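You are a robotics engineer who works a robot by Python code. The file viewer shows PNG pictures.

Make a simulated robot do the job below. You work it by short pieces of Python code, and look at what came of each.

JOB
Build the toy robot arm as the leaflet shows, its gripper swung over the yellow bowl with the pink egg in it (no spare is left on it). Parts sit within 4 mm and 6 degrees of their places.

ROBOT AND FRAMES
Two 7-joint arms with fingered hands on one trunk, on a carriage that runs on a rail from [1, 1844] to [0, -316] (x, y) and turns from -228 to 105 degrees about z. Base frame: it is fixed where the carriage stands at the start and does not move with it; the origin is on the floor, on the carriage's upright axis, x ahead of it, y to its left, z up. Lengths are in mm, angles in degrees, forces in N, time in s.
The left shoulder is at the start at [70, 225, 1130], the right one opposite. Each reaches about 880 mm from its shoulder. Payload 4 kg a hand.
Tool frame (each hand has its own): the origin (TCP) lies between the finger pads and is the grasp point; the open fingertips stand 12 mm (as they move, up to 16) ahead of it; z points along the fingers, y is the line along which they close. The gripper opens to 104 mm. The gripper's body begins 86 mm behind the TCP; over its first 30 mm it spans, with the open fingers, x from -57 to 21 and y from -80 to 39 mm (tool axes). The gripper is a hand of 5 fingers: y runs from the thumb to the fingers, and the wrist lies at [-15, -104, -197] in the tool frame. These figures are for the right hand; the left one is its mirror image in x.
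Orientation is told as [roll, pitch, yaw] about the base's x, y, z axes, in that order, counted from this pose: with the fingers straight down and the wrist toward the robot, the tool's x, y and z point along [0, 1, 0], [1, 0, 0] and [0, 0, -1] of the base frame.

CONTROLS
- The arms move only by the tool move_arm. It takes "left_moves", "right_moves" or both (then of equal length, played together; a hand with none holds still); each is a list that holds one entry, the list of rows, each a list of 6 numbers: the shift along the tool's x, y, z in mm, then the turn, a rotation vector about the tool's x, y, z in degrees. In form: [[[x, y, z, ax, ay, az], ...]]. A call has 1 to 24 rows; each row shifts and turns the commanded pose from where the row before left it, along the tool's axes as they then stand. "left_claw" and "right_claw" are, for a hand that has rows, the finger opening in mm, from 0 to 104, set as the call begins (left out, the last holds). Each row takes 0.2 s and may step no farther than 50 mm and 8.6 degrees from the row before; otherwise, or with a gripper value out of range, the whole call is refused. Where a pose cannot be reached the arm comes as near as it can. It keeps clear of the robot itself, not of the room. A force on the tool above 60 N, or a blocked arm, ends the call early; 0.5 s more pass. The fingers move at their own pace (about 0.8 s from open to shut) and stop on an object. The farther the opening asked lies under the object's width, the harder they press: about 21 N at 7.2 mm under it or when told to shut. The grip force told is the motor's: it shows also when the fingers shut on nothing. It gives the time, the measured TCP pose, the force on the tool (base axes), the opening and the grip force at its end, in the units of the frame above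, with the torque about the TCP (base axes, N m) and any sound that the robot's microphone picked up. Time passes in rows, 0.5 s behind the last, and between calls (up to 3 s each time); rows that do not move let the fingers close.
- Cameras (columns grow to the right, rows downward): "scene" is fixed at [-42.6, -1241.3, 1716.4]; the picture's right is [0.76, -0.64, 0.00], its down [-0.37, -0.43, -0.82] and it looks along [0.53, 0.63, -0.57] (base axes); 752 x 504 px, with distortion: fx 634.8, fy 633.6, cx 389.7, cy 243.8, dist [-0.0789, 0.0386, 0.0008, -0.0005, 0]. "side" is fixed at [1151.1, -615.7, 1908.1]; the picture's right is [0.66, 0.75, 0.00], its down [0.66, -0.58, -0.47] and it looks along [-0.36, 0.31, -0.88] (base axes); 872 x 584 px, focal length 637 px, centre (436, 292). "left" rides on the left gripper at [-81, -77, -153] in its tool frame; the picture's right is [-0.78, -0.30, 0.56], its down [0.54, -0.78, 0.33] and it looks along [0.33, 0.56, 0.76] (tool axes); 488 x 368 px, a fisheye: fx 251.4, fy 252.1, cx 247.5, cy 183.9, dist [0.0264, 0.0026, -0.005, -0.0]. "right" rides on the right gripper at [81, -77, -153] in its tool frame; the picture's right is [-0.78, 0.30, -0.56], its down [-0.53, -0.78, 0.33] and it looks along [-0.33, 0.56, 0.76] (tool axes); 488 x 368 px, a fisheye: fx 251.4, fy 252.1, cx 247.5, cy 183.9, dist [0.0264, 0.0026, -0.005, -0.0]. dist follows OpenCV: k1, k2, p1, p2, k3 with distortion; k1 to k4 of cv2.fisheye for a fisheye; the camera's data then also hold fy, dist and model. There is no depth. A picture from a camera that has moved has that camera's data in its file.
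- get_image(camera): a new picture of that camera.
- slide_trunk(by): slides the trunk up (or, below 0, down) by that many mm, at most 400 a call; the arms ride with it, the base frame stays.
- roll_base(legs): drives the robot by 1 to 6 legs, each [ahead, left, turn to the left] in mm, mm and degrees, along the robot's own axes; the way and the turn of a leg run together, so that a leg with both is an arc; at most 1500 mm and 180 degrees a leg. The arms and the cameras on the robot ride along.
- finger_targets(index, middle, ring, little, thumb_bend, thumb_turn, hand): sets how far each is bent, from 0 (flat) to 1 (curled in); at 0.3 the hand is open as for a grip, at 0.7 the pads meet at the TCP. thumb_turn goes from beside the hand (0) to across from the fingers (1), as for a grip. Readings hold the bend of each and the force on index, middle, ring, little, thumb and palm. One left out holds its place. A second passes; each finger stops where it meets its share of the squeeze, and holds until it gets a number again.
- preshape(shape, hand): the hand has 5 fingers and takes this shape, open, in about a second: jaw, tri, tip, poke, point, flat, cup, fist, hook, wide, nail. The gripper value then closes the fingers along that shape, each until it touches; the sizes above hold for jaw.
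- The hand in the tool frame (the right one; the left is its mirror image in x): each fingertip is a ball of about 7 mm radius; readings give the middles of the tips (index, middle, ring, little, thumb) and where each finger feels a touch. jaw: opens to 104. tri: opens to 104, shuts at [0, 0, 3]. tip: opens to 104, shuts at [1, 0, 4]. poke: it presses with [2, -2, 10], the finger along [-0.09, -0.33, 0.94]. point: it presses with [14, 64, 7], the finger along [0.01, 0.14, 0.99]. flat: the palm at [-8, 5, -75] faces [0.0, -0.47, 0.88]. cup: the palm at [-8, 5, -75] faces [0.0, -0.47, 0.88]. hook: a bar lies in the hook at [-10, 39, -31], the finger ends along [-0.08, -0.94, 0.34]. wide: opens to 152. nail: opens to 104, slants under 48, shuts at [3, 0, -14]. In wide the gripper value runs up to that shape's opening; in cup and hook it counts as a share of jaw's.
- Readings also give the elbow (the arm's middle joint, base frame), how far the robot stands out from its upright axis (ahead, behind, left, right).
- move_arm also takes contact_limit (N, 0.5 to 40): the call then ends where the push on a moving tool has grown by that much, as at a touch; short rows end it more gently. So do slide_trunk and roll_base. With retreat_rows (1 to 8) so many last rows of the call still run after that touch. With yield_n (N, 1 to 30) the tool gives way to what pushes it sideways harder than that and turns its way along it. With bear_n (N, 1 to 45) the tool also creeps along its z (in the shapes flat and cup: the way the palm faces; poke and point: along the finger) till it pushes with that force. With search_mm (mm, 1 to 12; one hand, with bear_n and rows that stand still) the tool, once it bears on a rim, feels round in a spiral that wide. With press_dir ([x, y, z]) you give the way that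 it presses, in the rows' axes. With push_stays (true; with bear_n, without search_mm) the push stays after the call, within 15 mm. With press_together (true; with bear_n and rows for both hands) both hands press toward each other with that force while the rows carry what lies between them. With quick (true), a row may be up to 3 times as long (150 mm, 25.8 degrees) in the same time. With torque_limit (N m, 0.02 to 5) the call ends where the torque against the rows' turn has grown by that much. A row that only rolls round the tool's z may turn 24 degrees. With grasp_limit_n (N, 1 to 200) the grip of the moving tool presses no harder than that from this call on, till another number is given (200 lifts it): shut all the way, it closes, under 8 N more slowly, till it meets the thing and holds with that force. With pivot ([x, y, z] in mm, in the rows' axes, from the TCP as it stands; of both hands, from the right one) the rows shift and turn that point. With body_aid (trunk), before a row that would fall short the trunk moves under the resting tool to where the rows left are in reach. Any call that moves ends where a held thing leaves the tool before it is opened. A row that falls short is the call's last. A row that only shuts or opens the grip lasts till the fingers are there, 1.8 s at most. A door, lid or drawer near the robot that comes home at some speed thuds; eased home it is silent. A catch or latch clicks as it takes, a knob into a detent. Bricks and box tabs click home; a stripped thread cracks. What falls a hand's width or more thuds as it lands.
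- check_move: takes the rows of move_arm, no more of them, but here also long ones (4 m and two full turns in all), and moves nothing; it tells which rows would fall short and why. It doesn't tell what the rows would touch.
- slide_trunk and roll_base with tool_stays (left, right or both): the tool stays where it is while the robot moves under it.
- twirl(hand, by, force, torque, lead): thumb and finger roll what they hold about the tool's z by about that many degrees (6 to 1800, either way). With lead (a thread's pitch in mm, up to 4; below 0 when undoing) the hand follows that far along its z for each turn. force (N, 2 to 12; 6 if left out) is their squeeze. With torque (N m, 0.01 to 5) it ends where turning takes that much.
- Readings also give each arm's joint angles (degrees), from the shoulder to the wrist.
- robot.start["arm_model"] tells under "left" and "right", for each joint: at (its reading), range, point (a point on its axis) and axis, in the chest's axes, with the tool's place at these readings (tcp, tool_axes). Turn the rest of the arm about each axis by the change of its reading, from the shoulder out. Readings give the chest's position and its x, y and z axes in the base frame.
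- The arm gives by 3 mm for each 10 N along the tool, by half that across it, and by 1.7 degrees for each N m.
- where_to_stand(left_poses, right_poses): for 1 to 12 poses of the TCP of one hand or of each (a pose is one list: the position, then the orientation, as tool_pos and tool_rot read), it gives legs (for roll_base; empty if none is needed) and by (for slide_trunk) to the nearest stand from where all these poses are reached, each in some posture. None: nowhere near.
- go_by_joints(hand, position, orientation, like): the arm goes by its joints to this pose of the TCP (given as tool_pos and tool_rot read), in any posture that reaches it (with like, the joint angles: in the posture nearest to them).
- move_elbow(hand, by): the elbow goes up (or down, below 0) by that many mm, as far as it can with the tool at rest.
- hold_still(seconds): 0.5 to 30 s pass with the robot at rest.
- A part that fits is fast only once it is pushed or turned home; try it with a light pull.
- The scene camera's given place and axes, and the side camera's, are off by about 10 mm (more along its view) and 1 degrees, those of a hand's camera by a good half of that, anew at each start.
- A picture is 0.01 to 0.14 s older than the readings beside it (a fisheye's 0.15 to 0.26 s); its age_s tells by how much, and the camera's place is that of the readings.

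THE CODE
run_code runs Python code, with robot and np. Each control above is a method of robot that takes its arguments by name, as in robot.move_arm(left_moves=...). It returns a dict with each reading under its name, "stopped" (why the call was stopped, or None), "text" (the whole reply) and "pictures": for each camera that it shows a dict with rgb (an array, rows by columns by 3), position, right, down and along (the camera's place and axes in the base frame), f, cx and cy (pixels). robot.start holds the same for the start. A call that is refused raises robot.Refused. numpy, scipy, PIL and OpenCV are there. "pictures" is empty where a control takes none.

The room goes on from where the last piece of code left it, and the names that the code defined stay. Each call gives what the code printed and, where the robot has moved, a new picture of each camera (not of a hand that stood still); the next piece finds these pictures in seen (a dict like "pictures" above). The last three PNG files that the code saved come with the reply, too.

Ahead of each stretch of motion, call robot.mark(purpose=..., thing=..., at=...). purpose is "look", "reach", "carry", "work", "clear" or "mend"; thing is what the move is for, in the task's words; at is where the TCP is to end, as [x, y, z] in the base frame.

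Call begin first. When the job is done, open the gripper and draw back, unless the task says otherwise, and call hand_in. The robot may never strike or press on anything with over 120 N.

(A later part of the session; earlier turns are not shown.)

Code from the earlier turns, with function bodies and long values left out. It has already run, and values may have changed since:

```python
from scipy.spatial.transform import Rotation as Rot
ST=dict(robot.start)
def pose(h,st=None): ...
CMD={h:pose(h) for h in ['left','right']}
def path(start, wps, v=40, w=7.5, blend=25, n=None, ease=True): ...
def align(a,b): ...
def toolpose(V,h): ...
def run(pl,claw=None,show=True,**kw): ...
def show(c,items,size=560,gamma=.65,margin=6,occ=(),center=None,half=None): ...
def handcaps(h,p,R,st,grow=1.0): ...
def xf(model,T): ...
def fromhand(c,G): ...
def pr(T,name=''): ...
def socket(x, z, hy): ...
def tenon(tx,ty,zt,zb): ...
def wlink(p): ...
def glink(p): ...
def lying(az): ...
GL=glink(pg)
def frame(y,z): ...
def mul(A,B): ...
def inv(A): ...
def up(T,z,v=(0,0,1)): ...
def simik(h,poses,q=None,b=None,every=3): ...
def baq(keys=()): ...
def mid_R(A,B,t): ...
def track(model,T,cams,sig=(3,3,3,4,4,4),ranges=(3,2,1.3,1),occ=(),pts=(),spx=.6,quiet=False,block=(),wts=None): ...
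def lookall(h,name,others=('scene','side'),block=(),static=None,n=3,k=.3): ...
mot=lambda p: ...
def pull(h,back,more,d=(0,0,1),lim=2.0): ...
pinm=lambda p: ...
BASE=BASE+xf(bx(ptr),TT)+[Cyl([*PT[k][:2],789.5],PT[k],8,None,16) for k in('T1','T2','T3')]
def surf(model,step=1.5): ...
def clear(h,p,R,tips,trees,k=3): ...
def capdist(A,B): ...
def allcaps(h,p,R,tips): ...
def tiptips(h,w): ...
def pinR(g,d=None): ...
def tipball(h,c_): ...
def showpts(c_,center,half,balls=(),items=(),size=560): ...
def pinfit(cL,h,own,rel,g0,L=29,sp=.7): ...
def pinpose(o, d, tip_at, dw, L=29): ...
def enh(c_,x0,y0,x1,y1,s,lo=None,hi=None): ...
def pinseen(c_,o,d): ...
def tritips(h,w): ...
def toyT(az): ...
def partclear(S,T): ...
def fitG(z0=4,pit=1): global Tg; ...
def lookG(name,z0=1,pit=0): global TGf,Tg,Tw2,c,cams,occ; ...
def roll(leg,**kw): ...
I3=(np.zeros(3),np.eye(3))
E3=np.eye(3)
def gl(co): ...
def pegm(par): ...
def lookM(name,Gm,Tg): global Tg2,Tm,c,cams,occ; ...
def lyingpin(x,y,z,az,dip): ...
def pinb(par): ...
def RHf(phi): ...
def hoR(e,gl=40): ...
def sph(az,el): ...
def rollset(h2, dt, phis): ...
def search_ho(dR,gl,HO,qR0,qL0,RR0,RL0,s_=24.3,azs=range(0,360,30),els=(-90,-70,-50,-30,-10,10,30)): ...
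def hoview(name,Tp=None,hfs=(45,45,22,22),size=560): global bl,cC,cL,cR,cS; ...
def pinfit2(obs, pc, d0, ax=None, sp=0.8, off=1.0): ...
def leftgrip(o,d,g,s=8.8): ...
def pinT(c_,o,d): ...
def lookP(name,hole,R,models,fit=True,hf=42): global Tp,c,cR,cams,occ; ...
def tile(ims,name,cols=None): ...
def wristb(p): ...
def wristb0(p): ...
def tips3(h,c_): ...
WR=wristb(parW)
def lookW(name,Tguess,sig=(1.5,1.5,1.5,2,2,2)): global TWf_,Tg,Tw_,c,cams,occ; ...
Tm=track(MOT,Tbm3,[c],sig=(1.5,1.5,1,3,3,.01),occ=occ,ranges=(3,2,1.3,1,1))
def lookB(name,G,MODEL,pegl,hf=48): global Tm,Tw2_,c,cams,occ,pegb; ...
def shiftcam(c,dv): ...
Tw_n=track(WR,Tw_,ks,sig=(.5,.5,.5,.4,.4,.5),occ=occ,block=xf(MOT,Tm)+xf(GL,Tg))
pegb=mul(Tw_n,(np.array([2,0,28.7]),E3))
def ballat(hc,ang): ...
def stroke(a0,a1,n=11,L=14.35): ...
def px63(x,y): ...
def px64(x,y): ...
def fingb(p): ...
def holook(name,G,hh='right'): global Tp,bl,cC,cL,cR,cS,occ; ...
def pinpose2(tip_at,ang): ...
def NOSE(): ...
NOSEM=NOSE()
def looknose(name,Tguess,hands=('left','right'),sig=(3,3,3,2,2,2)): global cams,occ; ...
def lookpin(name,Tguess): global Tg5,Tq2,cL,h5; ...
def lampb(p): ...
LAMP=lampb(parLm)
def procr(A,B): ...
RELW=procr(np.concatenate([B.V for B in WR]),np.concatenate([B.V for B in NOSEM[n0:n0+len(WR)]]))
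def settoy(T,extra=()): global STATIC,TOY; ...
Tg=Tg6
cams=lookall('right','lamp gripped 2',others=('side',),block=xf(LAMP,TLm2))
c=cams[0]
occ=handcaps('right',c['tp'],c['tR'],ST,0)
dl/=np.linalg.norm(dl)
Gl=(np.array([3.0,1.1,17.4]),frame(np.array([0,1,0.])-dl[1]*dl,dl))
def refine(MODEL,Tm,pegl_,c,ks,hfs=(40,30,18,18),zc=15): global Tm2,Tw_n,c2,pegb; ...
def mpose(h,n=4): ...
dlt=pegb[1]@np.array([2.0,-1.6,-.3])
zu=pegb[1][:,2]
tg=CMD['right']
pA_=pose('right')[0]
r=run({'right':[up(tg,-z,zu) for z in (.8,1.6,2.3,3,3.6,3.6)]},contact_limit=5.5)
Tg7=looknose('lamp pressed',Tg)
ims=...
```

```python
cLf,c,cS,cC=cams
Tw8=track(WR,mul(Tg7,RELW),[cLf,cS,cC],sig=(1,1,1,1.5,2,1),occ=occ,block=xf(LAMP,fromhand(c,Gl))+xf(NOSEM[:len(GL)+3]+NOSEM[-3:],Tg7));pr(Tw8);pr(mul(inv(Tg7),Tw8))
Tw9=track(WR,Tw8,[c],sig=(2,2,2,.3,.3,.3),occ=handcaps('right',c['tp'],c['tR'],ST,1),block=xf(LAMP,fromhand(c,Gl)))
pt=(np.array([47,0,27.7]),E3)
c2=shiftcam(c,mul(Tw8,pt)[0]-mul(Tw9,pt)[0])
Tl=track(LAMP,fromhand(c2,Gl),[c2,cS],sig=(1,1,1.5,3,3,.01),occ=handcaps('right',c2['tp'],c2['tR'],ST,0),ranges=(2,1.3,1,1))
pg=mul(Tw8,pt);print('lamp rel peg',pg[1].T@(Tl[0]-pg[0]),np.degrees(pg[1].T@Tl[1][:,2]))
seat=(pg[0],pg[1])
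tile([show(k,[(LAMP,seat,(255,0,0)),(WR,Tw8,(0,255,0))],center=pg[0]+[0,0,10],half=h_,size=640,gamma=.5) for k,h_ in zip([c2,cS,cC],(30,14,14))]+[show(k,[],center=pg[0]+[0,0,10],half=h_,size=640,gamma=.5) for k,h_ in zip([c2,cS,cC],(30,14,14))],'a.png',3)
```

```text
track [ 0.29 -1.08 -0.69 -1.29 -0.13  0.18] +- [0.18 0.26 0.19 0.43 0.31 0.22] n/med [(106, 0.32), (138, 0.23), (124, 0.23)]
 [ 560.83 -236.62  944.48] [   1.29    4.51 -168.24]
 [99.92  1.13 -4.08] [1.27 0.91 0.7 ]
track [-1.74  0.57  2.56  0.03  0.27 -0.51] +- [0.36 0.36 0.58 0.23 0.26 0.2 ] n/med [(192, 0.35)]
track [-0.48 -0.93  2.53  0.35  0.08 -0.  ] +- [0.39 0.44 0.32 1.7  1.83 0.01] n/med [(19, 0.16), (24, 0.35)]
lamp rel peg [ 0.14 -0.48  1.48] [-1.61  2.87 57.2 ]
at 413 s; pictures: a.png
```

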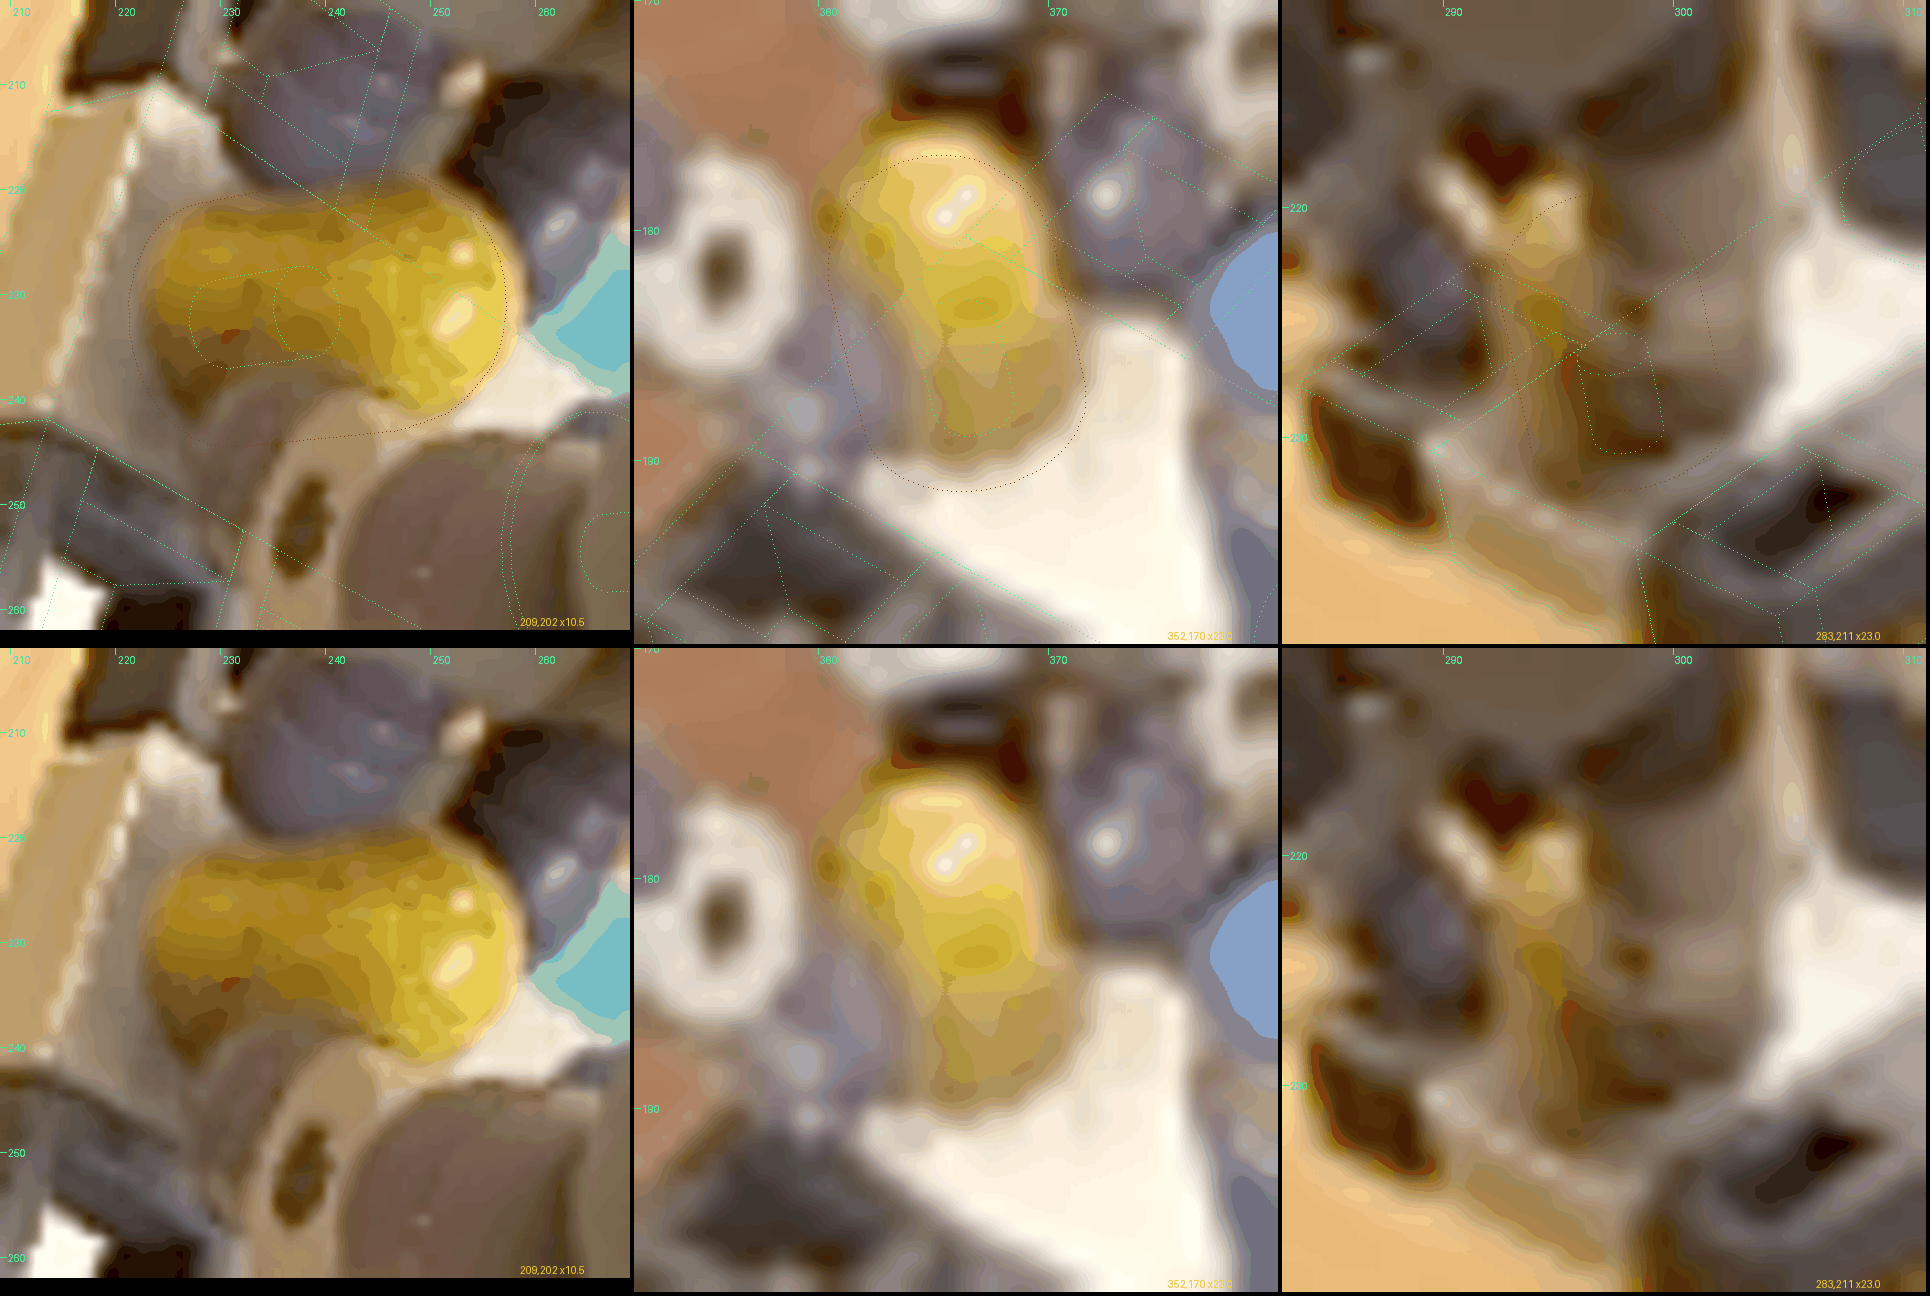

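```python
print(Tw8[1][:,2],(pose('right')[1]@dl))
zt_=np.array([-.088,-.012,1]);zt_/=np.linalg.norm(zt_)
Rd=align(CMD['right'][1]@dl,zt_);print(np.degrees(Rot.from_matrix(Rd).as_rotvec()))
pb_=CMD['right'][0]+CMD['right'][1]@Gl[0]
tg=(pb_+[-.5,-.9,0]+Rd@(CMD['right'][0]-pb_),Rd@CMD['right'][1]);pA_=pose('right')[0]
r=run({'right':path(CMD['right'],[tg],n=2)+[up(tg,-z,zt_) for z in (.8,1.6,2.3,3,3.6,4,4)]},contact_limit=5)
print(r.get('heard'),pegb[1].T@(pose('right')[0]-pA_),r['right_fingertips'],r['right_touch'])
def lampcheck(name,Tguess,Gl_=None,Tl0=None):
    global Tg7,Tw8,Tl,c2,pg,cLf,c,cS,cC
    Tg7=looknose(name,Tguess);cLf,c,cS,cC=cams
    Tq=fromhand(c,Gl_) if Gl_ is not None else mul(mul(Tg7,RELW),pt)
    Tw8=track(WR,mul(Tg7,RELW),[cLf,cS,cC],sig=(1,1,1,1.5,2,1),occ=occ,block=xf(LAMP,Tq)+xf(NOSEM[:len(GL)+3]+NOSEM[-3:],Tg7));pr(Tw8)
    Tw9=track(WR,Tw8,[c],sig=(2,2,2,.3,.3,.3),occ=handcaps('right',c['tp'],c['tR'],ST,1),block=xf(LAMP,Tq))
    c2=shiftcam(c,mul(Tw8,pt)[0]-mul(Tw9,pt)[0]);pg=mul(Tw8,pt)
    Tl=track(LAMP,up(pg,1),[c2,cS]+([cLf,cC] if Gl_ is None else []),sig=(1,1,1.5,3,3,.01),occ=handcaps('right',c2['tp'],c2['tR'],ST,0),ranges=(2,1.3,1,1))
    print('lamp rel peg',pg[1].T@(Tl[0]-pg[0]),np.degrees(pg[1].T@Tl[1][:,2])[:2])
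    tile([show(k,[(LAMP,pg,(255,0,255)),(WR,Tw8,(0,255,0))],center=pg[0]+[0,0,10],half=h_,size=480,gamma=.6) for k,h_ in zip([c2,cS,cC,cLf],(30,14,14,24))]+[show(cS,[(BASE,I3,(255,0,255))],center=np.array([700,-260,800.]),half=110,size=900)],'a.png',4)
lampcheck('lamp pressed 2',Tg7,Gl)
```

```text
[-0.08  0.01  1.  ] [-0.04 -0.03  1.  ]
[-1.11 -2.34 -0.13]
t 415.2 right [508.5, -245.8, 985.9] [-19.2, 1.1, 97.8] F [-3.4, -0.2, 8.1] M [0.01, 0.02, 0.0] w 11.7 gf 11.9 ff [7.7, 7.7, 0.0, 0.0, 12.7, 0.1]
None [-0.34  0.18 -0.52] [[7.7, 10.6, 3.3], [-8.3, 11.2, 4.4], [-25.1, -3.6, -66.9], [-36.5, -5.0, -71.1], [-0.9, -13.8, 2.7]] [[5.0, 8.1, 4.0], [-6.2, 8.9, 3.0], None, None, [-0.8, -9.8, 3.2]]
reloc2 [ 0.86 -0.18  0.5   0.08  0.26 -0.08] n 378 scores [176, 175, 175, 175, 175]
reloc2 [-0.1   0.78  0.38  0.09 -0.02 -0.02] n 432 scores [106, 106, 106, 106, 106]
track [-0.42 -0.36 -0.11 -0.37 -0.46 -0.06] +- [0.06 0.1  0.08 0.12 0.05 0.04] n/med [(572, 0.33), (186, 0.53), (637, 0.38), (426, 0.32)]
 [ 657.82 -216.8   954.72] [   0.43    3.98 -168.97]
track [ 0.15 -0.9  -0.78 -0.49  0.11 -0.13] +- [0.16 0.26 0.19 0.42 0.3  0.21] n/med [(114, 0.25), (129, 0.2), (126, 0.23)]
 [ 560.33 -236.78  943.62] [   0.91    4.82 -168.64]
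track [-0.46  1.06  1.38 -0.2   0.24 -0.45] +- [0.4  0.39 0.61 0.23 0.26 0.21] n/med [(180, 0.43)]
track [-0.43 -0.03  0.8  -1.52  1.36 -0.  ] +- [0.4  0.44 0.31 1.77 1.91 0.01] n/med [(18, 0.16), (23, 0.09)]
lamp rel peg [ 0.27 -0.03  1.83] [-1.63 -1.22]
at 415 s; pictures: scene, side, a.png
```

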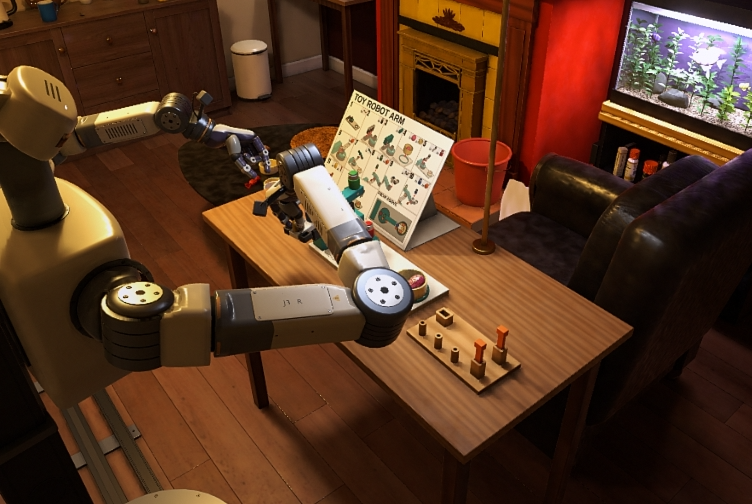

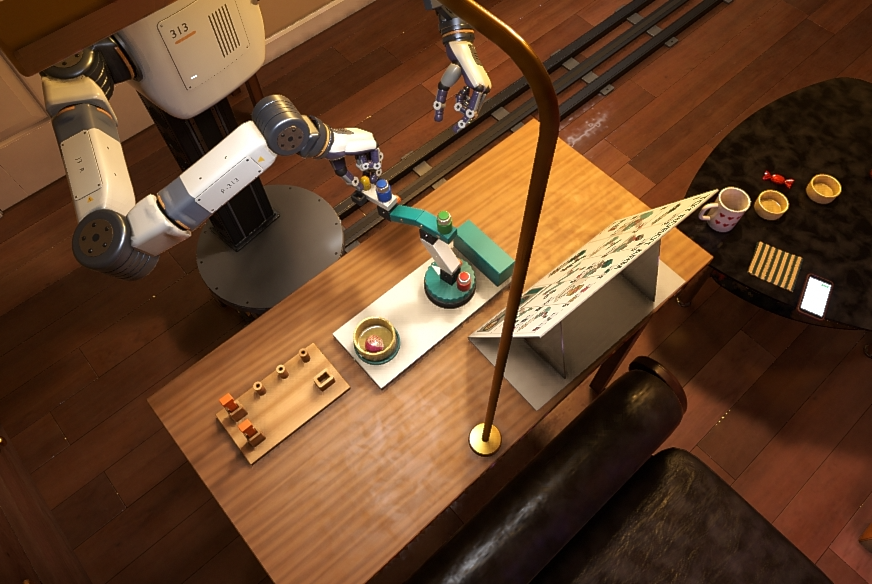

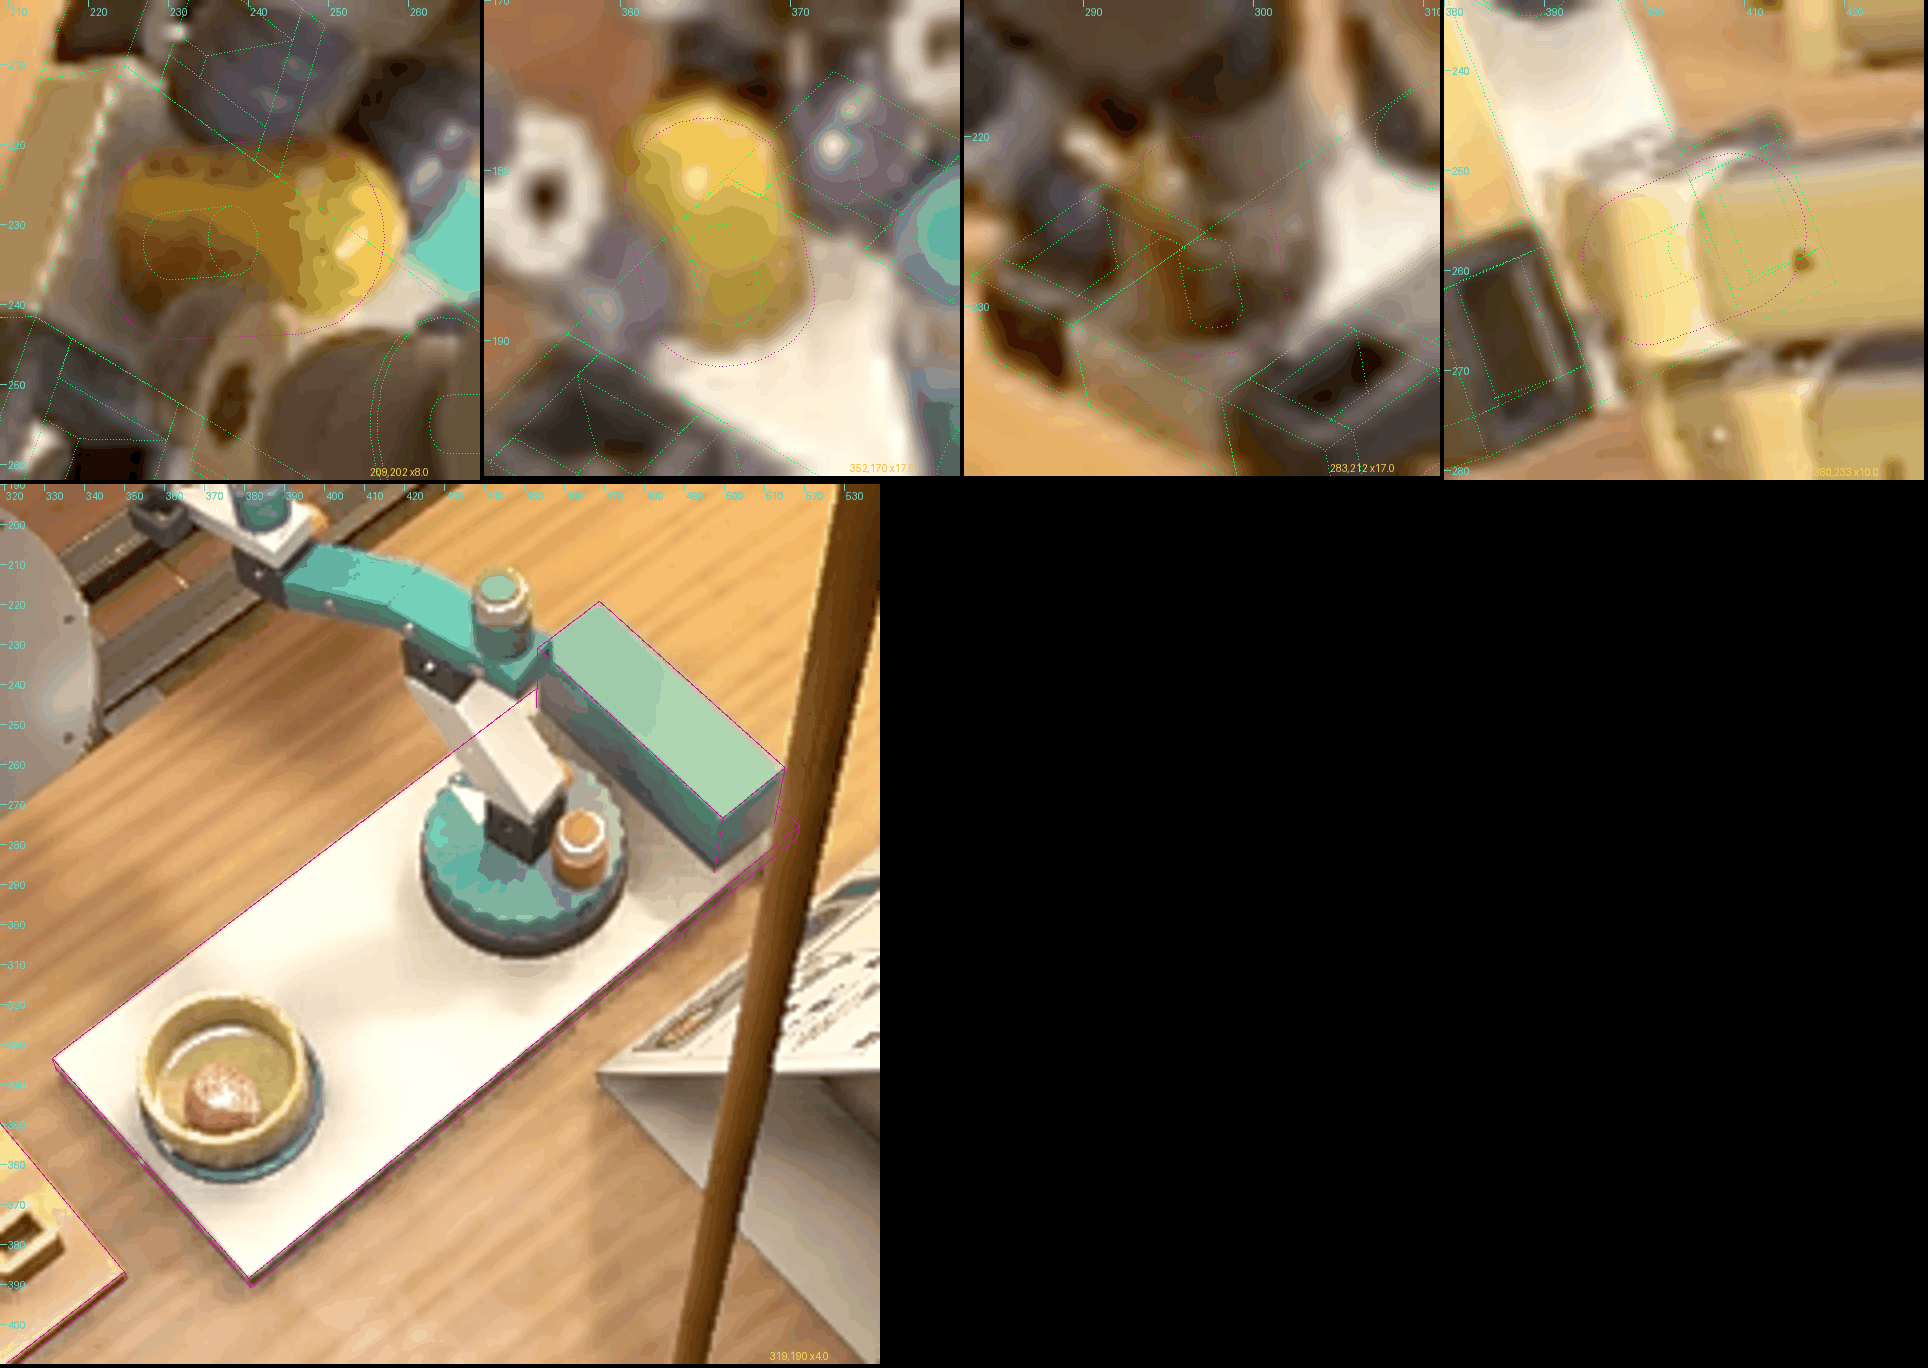

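```python
tg=(CMD['right'][0]+Tw8[1]@np.array([2.3,0,0]),CMD['right'][1]);pA_=pose('right')[0]
r=run({'right':path(CMD['right'],[tg],n=2)+[tg]})
print(r.get('heard'))
if not r.get('heard'):
    r=run({'right':[up(tg,-z,zt_) for z in (.8,1.6,2.3,3,3.6,3.6)]},contact_limit=4.5)
print(r.get('heard'),pegb[1].T@(pose('right')[0]-pA_),r['right_fingertips'],r['right_touch'],Tw8[1].T@np.array(r['right_ft_force']))
lampcheck('lamp pressed 3',Tg7,Gl)
```

```text
t 415.9 right [507.5, -245.3, 985.8] [-19.3, 1.1, 97.8] F [-1.2, 0.8, 8.1] M [0.0, -0.01, -0.01] w 11.7 gf 12.4 ff [7.0, 7.9, 0.0, 0.0, 12.5, 0.0]
None
t 417.3 right [505.7, -246.3, 980.6] [-19.2, 1.2, 97.8] F [-1.7, 0.4, 6.9] M [0.01, 0.01, -0.02] w 11.6 gf 11.8 ff [7.0, 7.9, 0.0, 0.1, 12.0, 0.0]
heard snap
snap [ 3.15  0.02 -5.12] [[7.7, 10.6, 3.3], [-8.7, 11.2, 2.5], [-25.1, -3.6, -66.9], [-36.5, -5.0, -71.1], [-0.9, -13.8, 2.7]] [[5.3, 8.5, 3.6], [-5.7, 8.4, 2.9], None, None, [-1.2, -9.3, 3.0]] [ 1.   -0.62  7.02]
reloc2 [ 0.62 -0.33 -0.44  0.1   0.13 -0.08] n 387 scores [175, 175, 173, 171, 170]
reloc2 [ 0.75  0.97  0.48 -0.01 -0.09 -0.09] n 438 scores [105, 105, 104, 104, 104]
track [-0.15  0.08 -0.43  0.14 -1.56  0.01] +- [0.06 0.1  0.08 0.12 0.05 0.04] n/med [(576, 0.37), (169, 0.42), (654, 0.39), (426, 0.38)]
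 [ 657.67 -216.72  954.28] [   0.6     5.54 -168.95]
track [ 0.27 -1.05 -0.71 -0.93 -0.76  0.19] +- [0.16 0.25 0.19 0.41 0.3  0.2 ] n/med [(127, 0.26), (142, 0.22), (123, 0.24)]
 [ 560.62 -236.83  940.55] [   1.71    7.14 -168.2 ]
track [-0.2   1.59  1.41 -0.12  0.23 -0.56] +- [0.41 0.38 0.62 0.23 0.26 0.21] n/med [(188, 0.37)]
track [-0.63 -0.33 -0.03 -0.28  1.06 -0.  ] +- [0.37 0.4  0.3  1.67 1.84 0.01] n/med [(18, 0.18), (24, 0.11)]
lamp rel peg [0.56 0.23 1.04] [-1.1  -0.05]
at 417 s; pictures: scene, right, side, a.png
```

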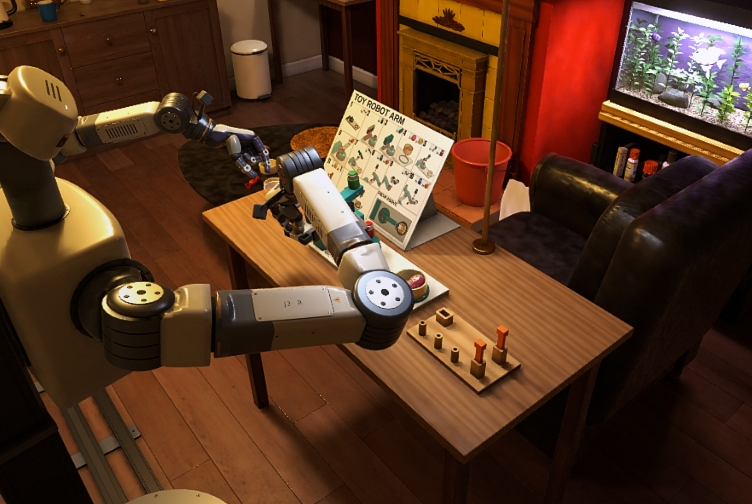

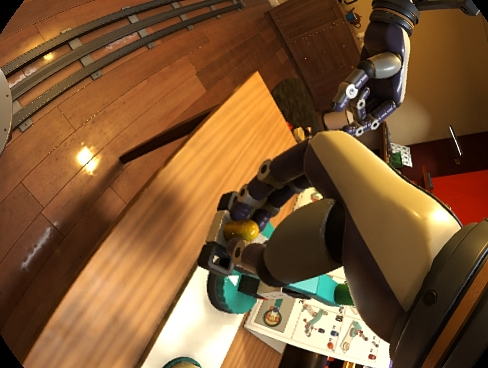

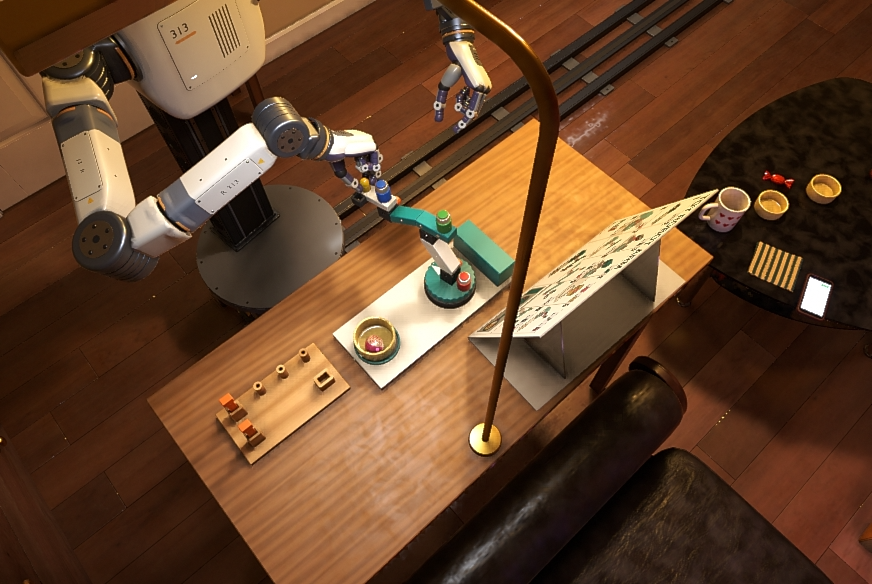

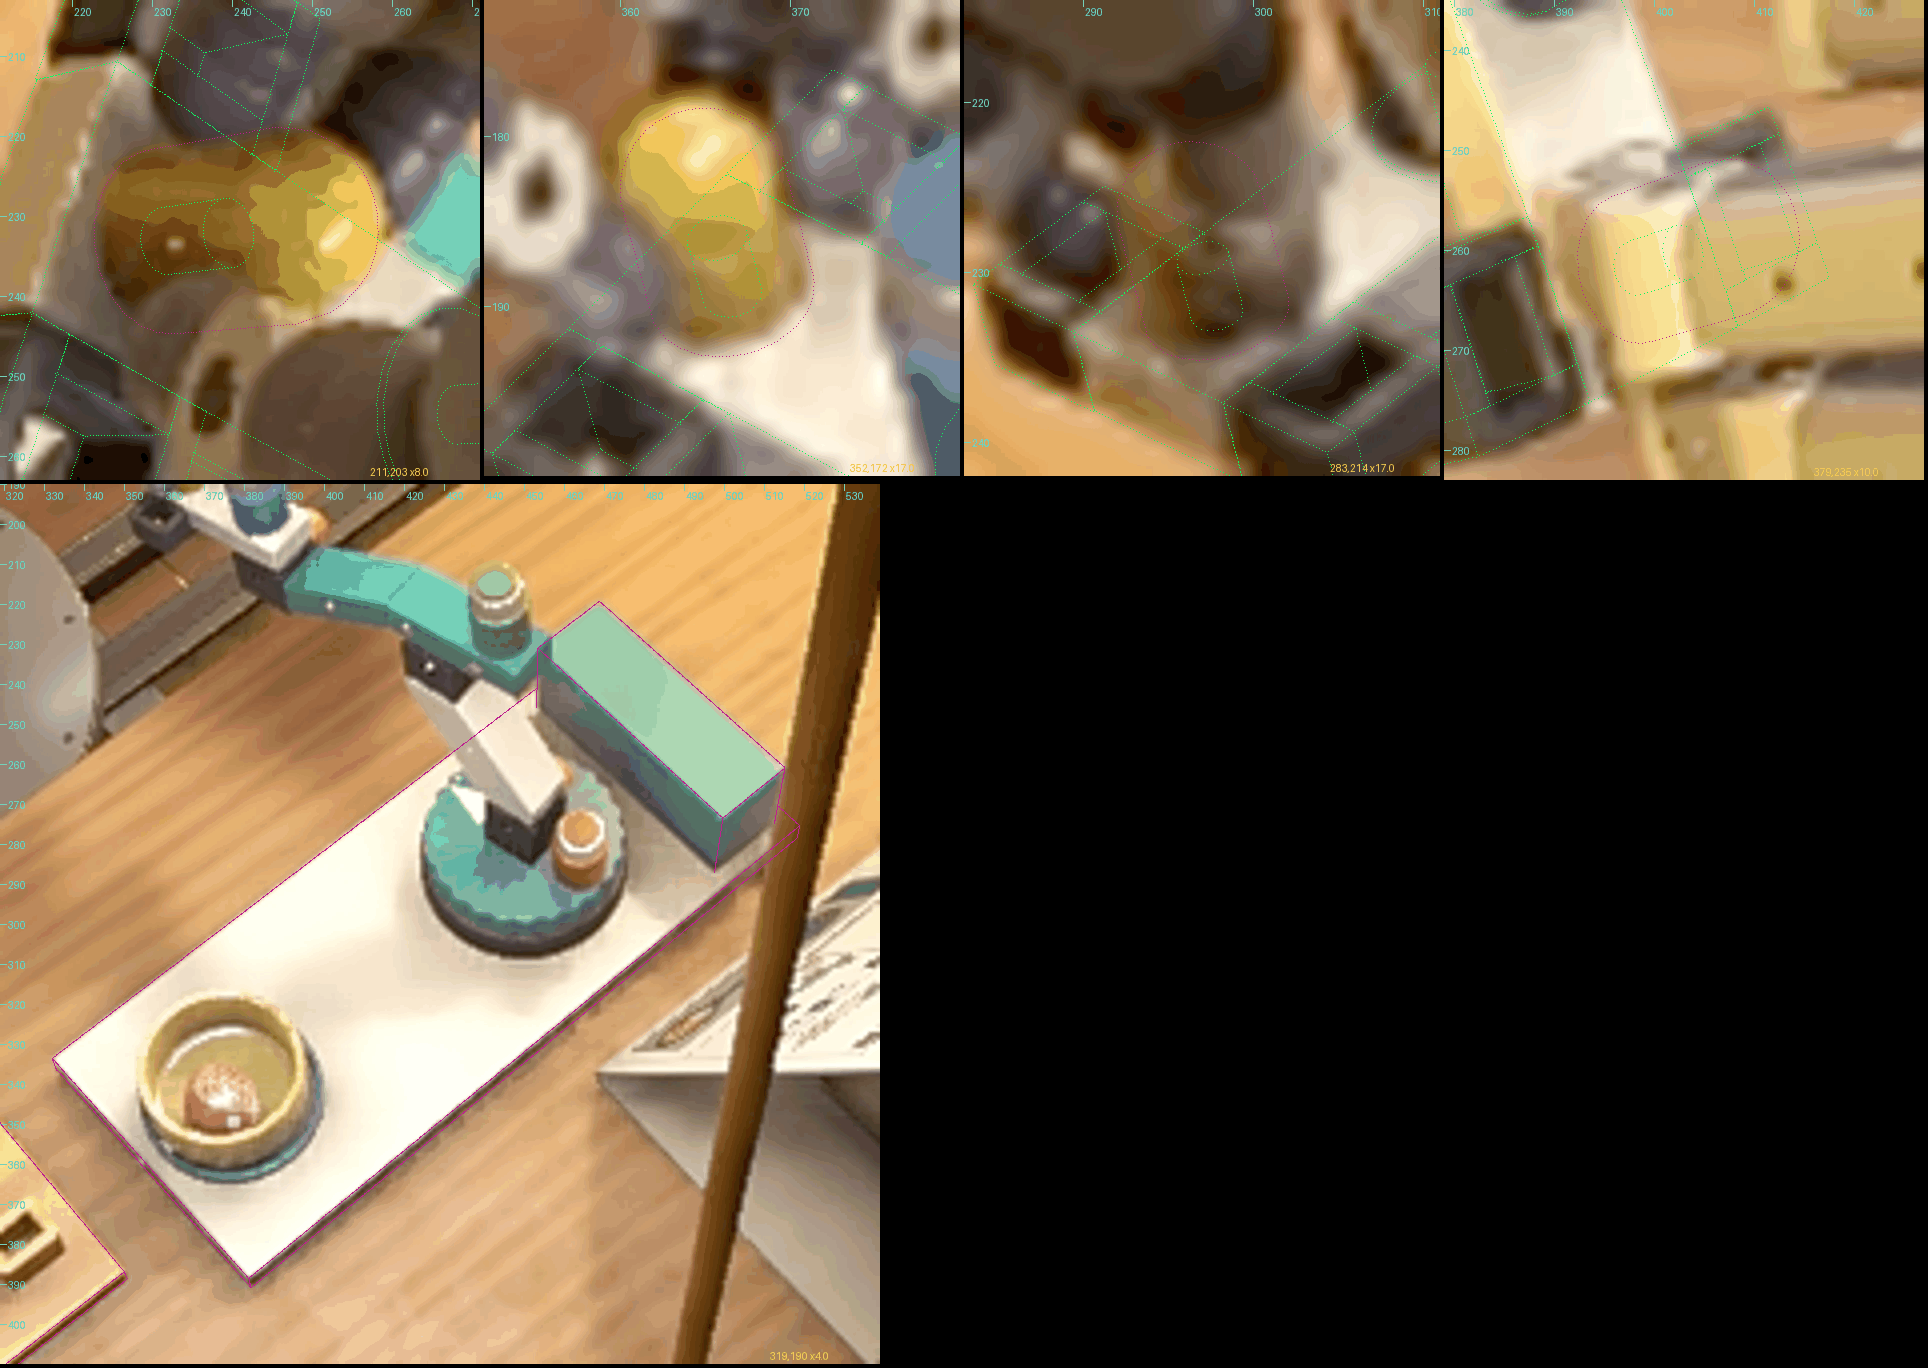

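```python
pgrest=mul(mul(Tg,RELW),pt);print(pgrest[0],pg[0],pgrest[0]-pg[0],CMD['right'][0]-pose('right')[0])
p0_,R=CMD['right'];pA_=pose('right')[0]
Rd=align(R@dl,pgrest[1][:,2])
pb_=p0_+R@Gl[0]
dlt=(pgrest[0]-pg[0])+np.array([0,0,.3*7+3])+[.3,0,0]
tg=(pb_+dlt+Rd@(p0_-pb_),Rd@R)
r=run({'right':path(CMD['right'],[tg],n=7)+[tg,tg]})
print(r.get('heard'),pose('right')[0]-pA_,r['right_mean force'])
lampcheck('lamp pulled',Tg,Gl)
print('peg - rest',pg[0]-pgrest[0])
```

```text
[ 515.31 -246.66  973.44] [ 511.43 -246.26  962.19] [ 3.88 -0.39 11.25] [ 0.79  2.67 -2.87]
t 419.2 right [511.6, -247.9, 994.1] [-17.1, -0.1, 97.8] F [-2.0, -0.1, -0.2] M [0.0, 0.04, 0.01] w 10.1 gf 11.7 ff [8.0, 6.1, 0.0, 0.0, 11.1, 0.0]
None [ 5.9 -1.6 13.5] [-1.21, 0.17, 0.03]
reloc2 [ 0.51 -0.09 -1.    0.09  0.08 -0.08] n 389 scores [197, 197, 197, 197, 196]
reloc2 [ 0.32  0.63  0.29  0.03 -0.02 -0.03] n 441 scores [100, 100, 100, 100, 100]
track [ 0.47 -0.2   0.34 -1.19 -0.01  0.01] +- [0.06 0.1  0.08 0.12 0.05 0.04] n/med [(582, 0.39), (155, 0.39), (683, 0.36), (428, 0.32)]
 [ 660.76 -216.27  955.37] [  -0.04    1.72 -168.37]
track [-0.3  -0.9  -1.24 -1.05  1.05  0.06] +- [0.17 0.26 0.17 0.41 0.28 0.21] n/med [(127, 0.26), (146, 0.25), (124, 0.33)]
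 [ 562.7  -237.3   947.74] [   0.77    1.51 -167.86]
track [-0.14  0.87  1.74  0.1   0.18 -0.74] +- [0.41 0.4  0.66 0.24 0.27 0.21] n/med [(173, 0.46)]
track [-0.33 -0.37  0.02  0.07  0.29 -0.  ] +- [0.35 0.37 0.34 1.67 1.9  0.01] n/med [(19, 0.2), (22, 0.16)]
lamp rel peg [0.37 0.31 1.02] [-0.27  0.13]
peg - rest [ 0.66 -0.31  0.75]
at 419 s; pictures: scene, right, side, a.png
```

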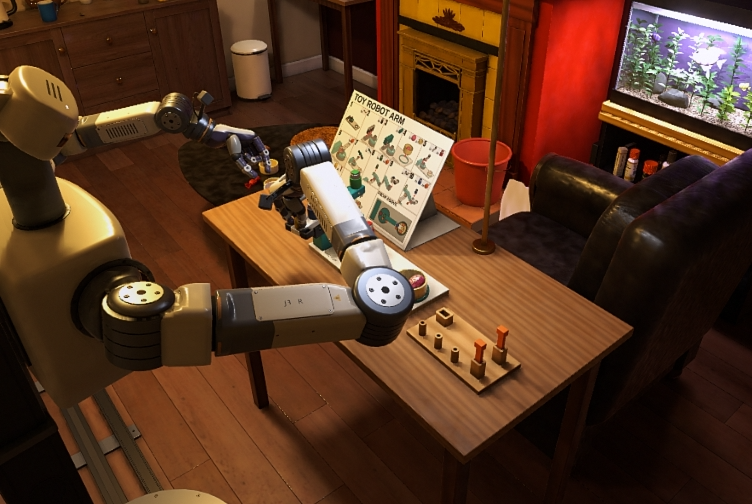

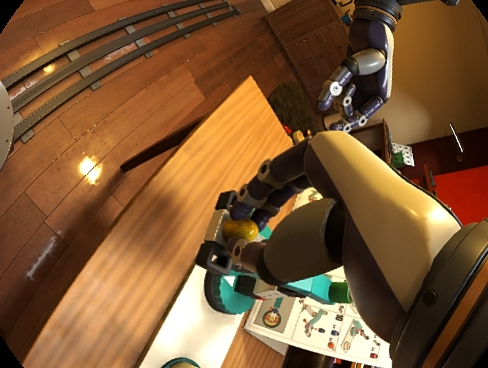

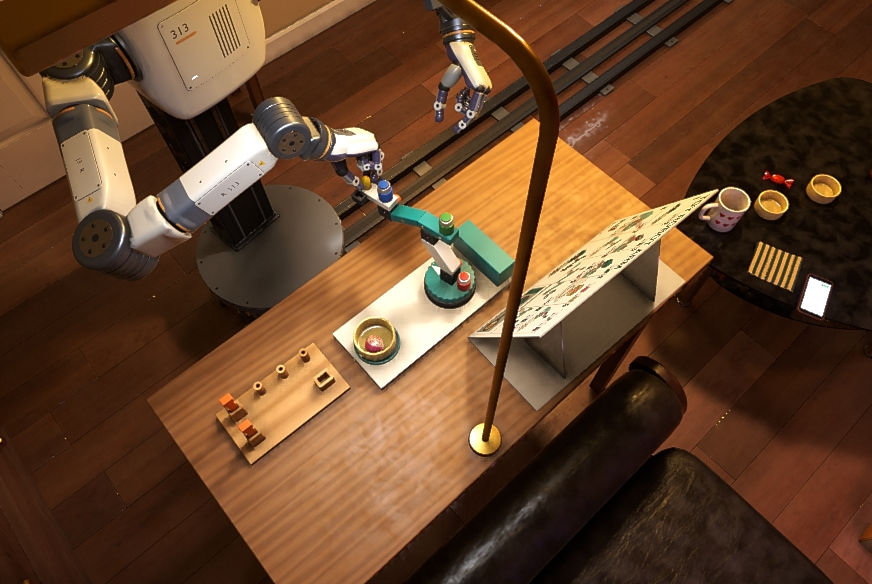

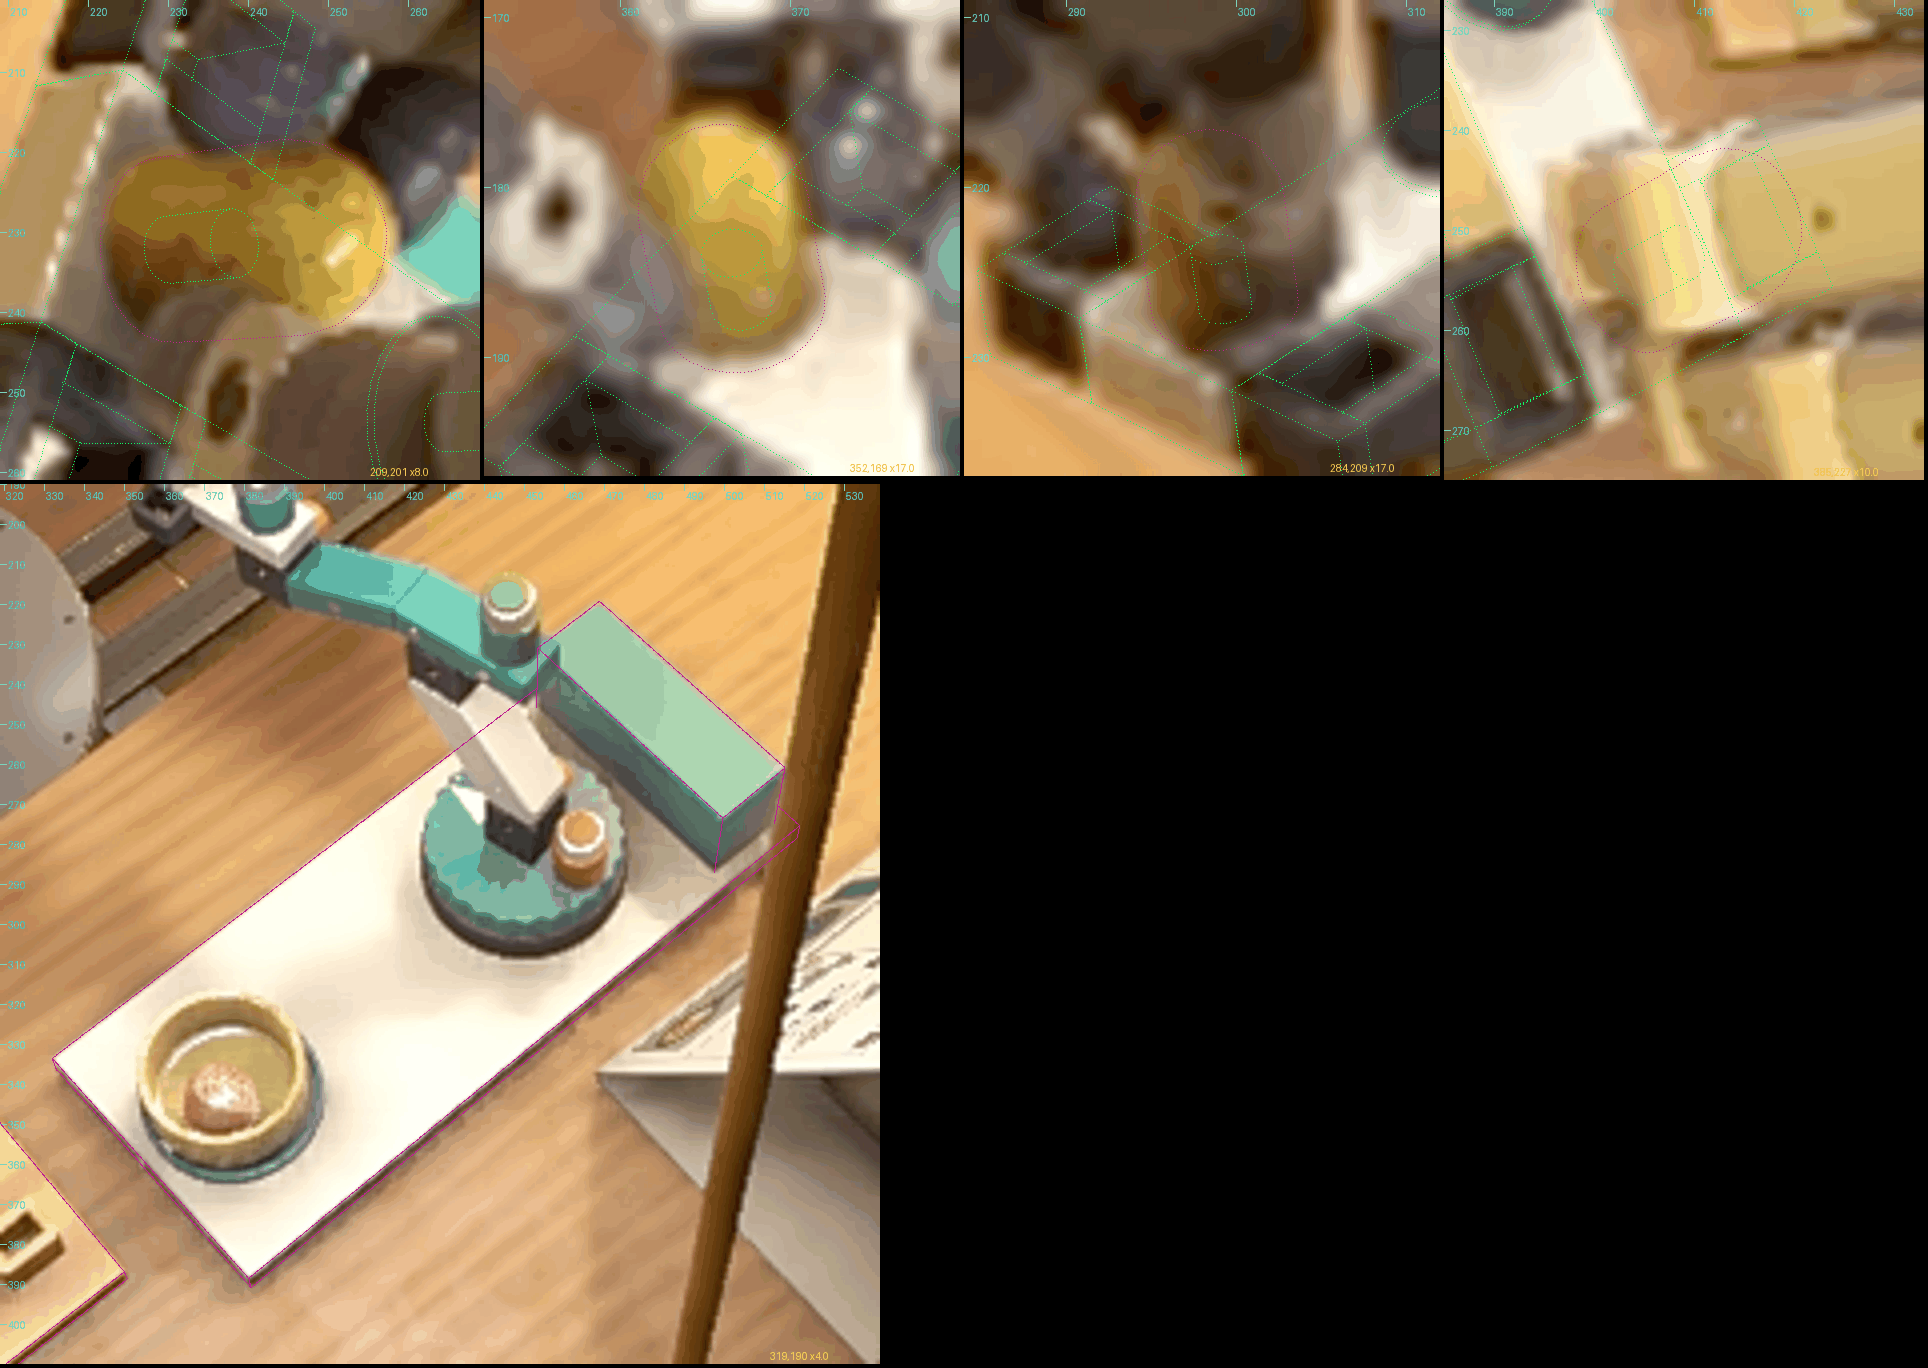

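```python
p0_,R=CMD['right'];prest=(p0_+[-1,0,-.8],R)
r=run({'right':[(p0_+[-.5,0,2.5],R)]+[(p0_+[-.5,0,4.5],R)]*3})
print(r.get('heard'),r['right_mean force'])
lampcheck('lamp pulled 2',Tg7,Gl)
print('peg - rest',pg[0]-pgrest[0])
```

```text
t 420.1 right [512.8, -246.6, 997.0] [-17.1, -0.1, 97.8] F [0.6, -0.9, -0.8] M [0.0, 0.05, 0.03] w 9.9 gf 11.5 ff [7.4, 6.4, 0.1, 0.0, 10.8, 0.1]
None [0.15, -0.32, -0.75]
reloc2 [ 0.57 -0.12 -0.81  0.1   0.11 -0.08] n 388 scores [190, 190, 189, 189, 188]
reloc2 [ 0.35  0.36  0.45  0.02 -0.09 -0.06] n 451 scores [107, 107, 107, 107, 107]
track [-0.61 -0.18  0.03 -0.08  1.22 -0.25] +- [0.06 0.1  0.07 0.12 0.05 0.04] n/med [(584, 0.39), (172, 0.46), (661, 0.35), (438, 0.33)]
 [ 660.15 -216.45  955.4 ] [  -0.2     0.51 -168.63]
track [-0.03 -0.83 -0.67 -0.77  0.29 -0.15] +- [0.17 0.26 0.17 0.4  0.28 0.21] n/med [(120, 0.3), (141, 0.23), (123, 0.31)]
 [ 562.16 -236.98  950.44] [   0.49    1.11 -168.35]
track [-2.09 -0.09  4.2   0.25  0.28 -0.58] +- [0.36 0.37 0.58 0.23 0.27 0.21] n/med [(184, 0.35)]
track [-0.34 -0.43 -0.35  2.   -1.05 -0.  ] +- [0.36 0.38 0.32 1.58 1.88 0.01] n/med [(20, 0.24), (26, 0.21)]
lamp rel peg [0.41 0.36 0.66] [1.43 1.75]
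peg - rest [0.24 0.31 3.79]
at 420 s; pictures: scene, right, side, a.png
```

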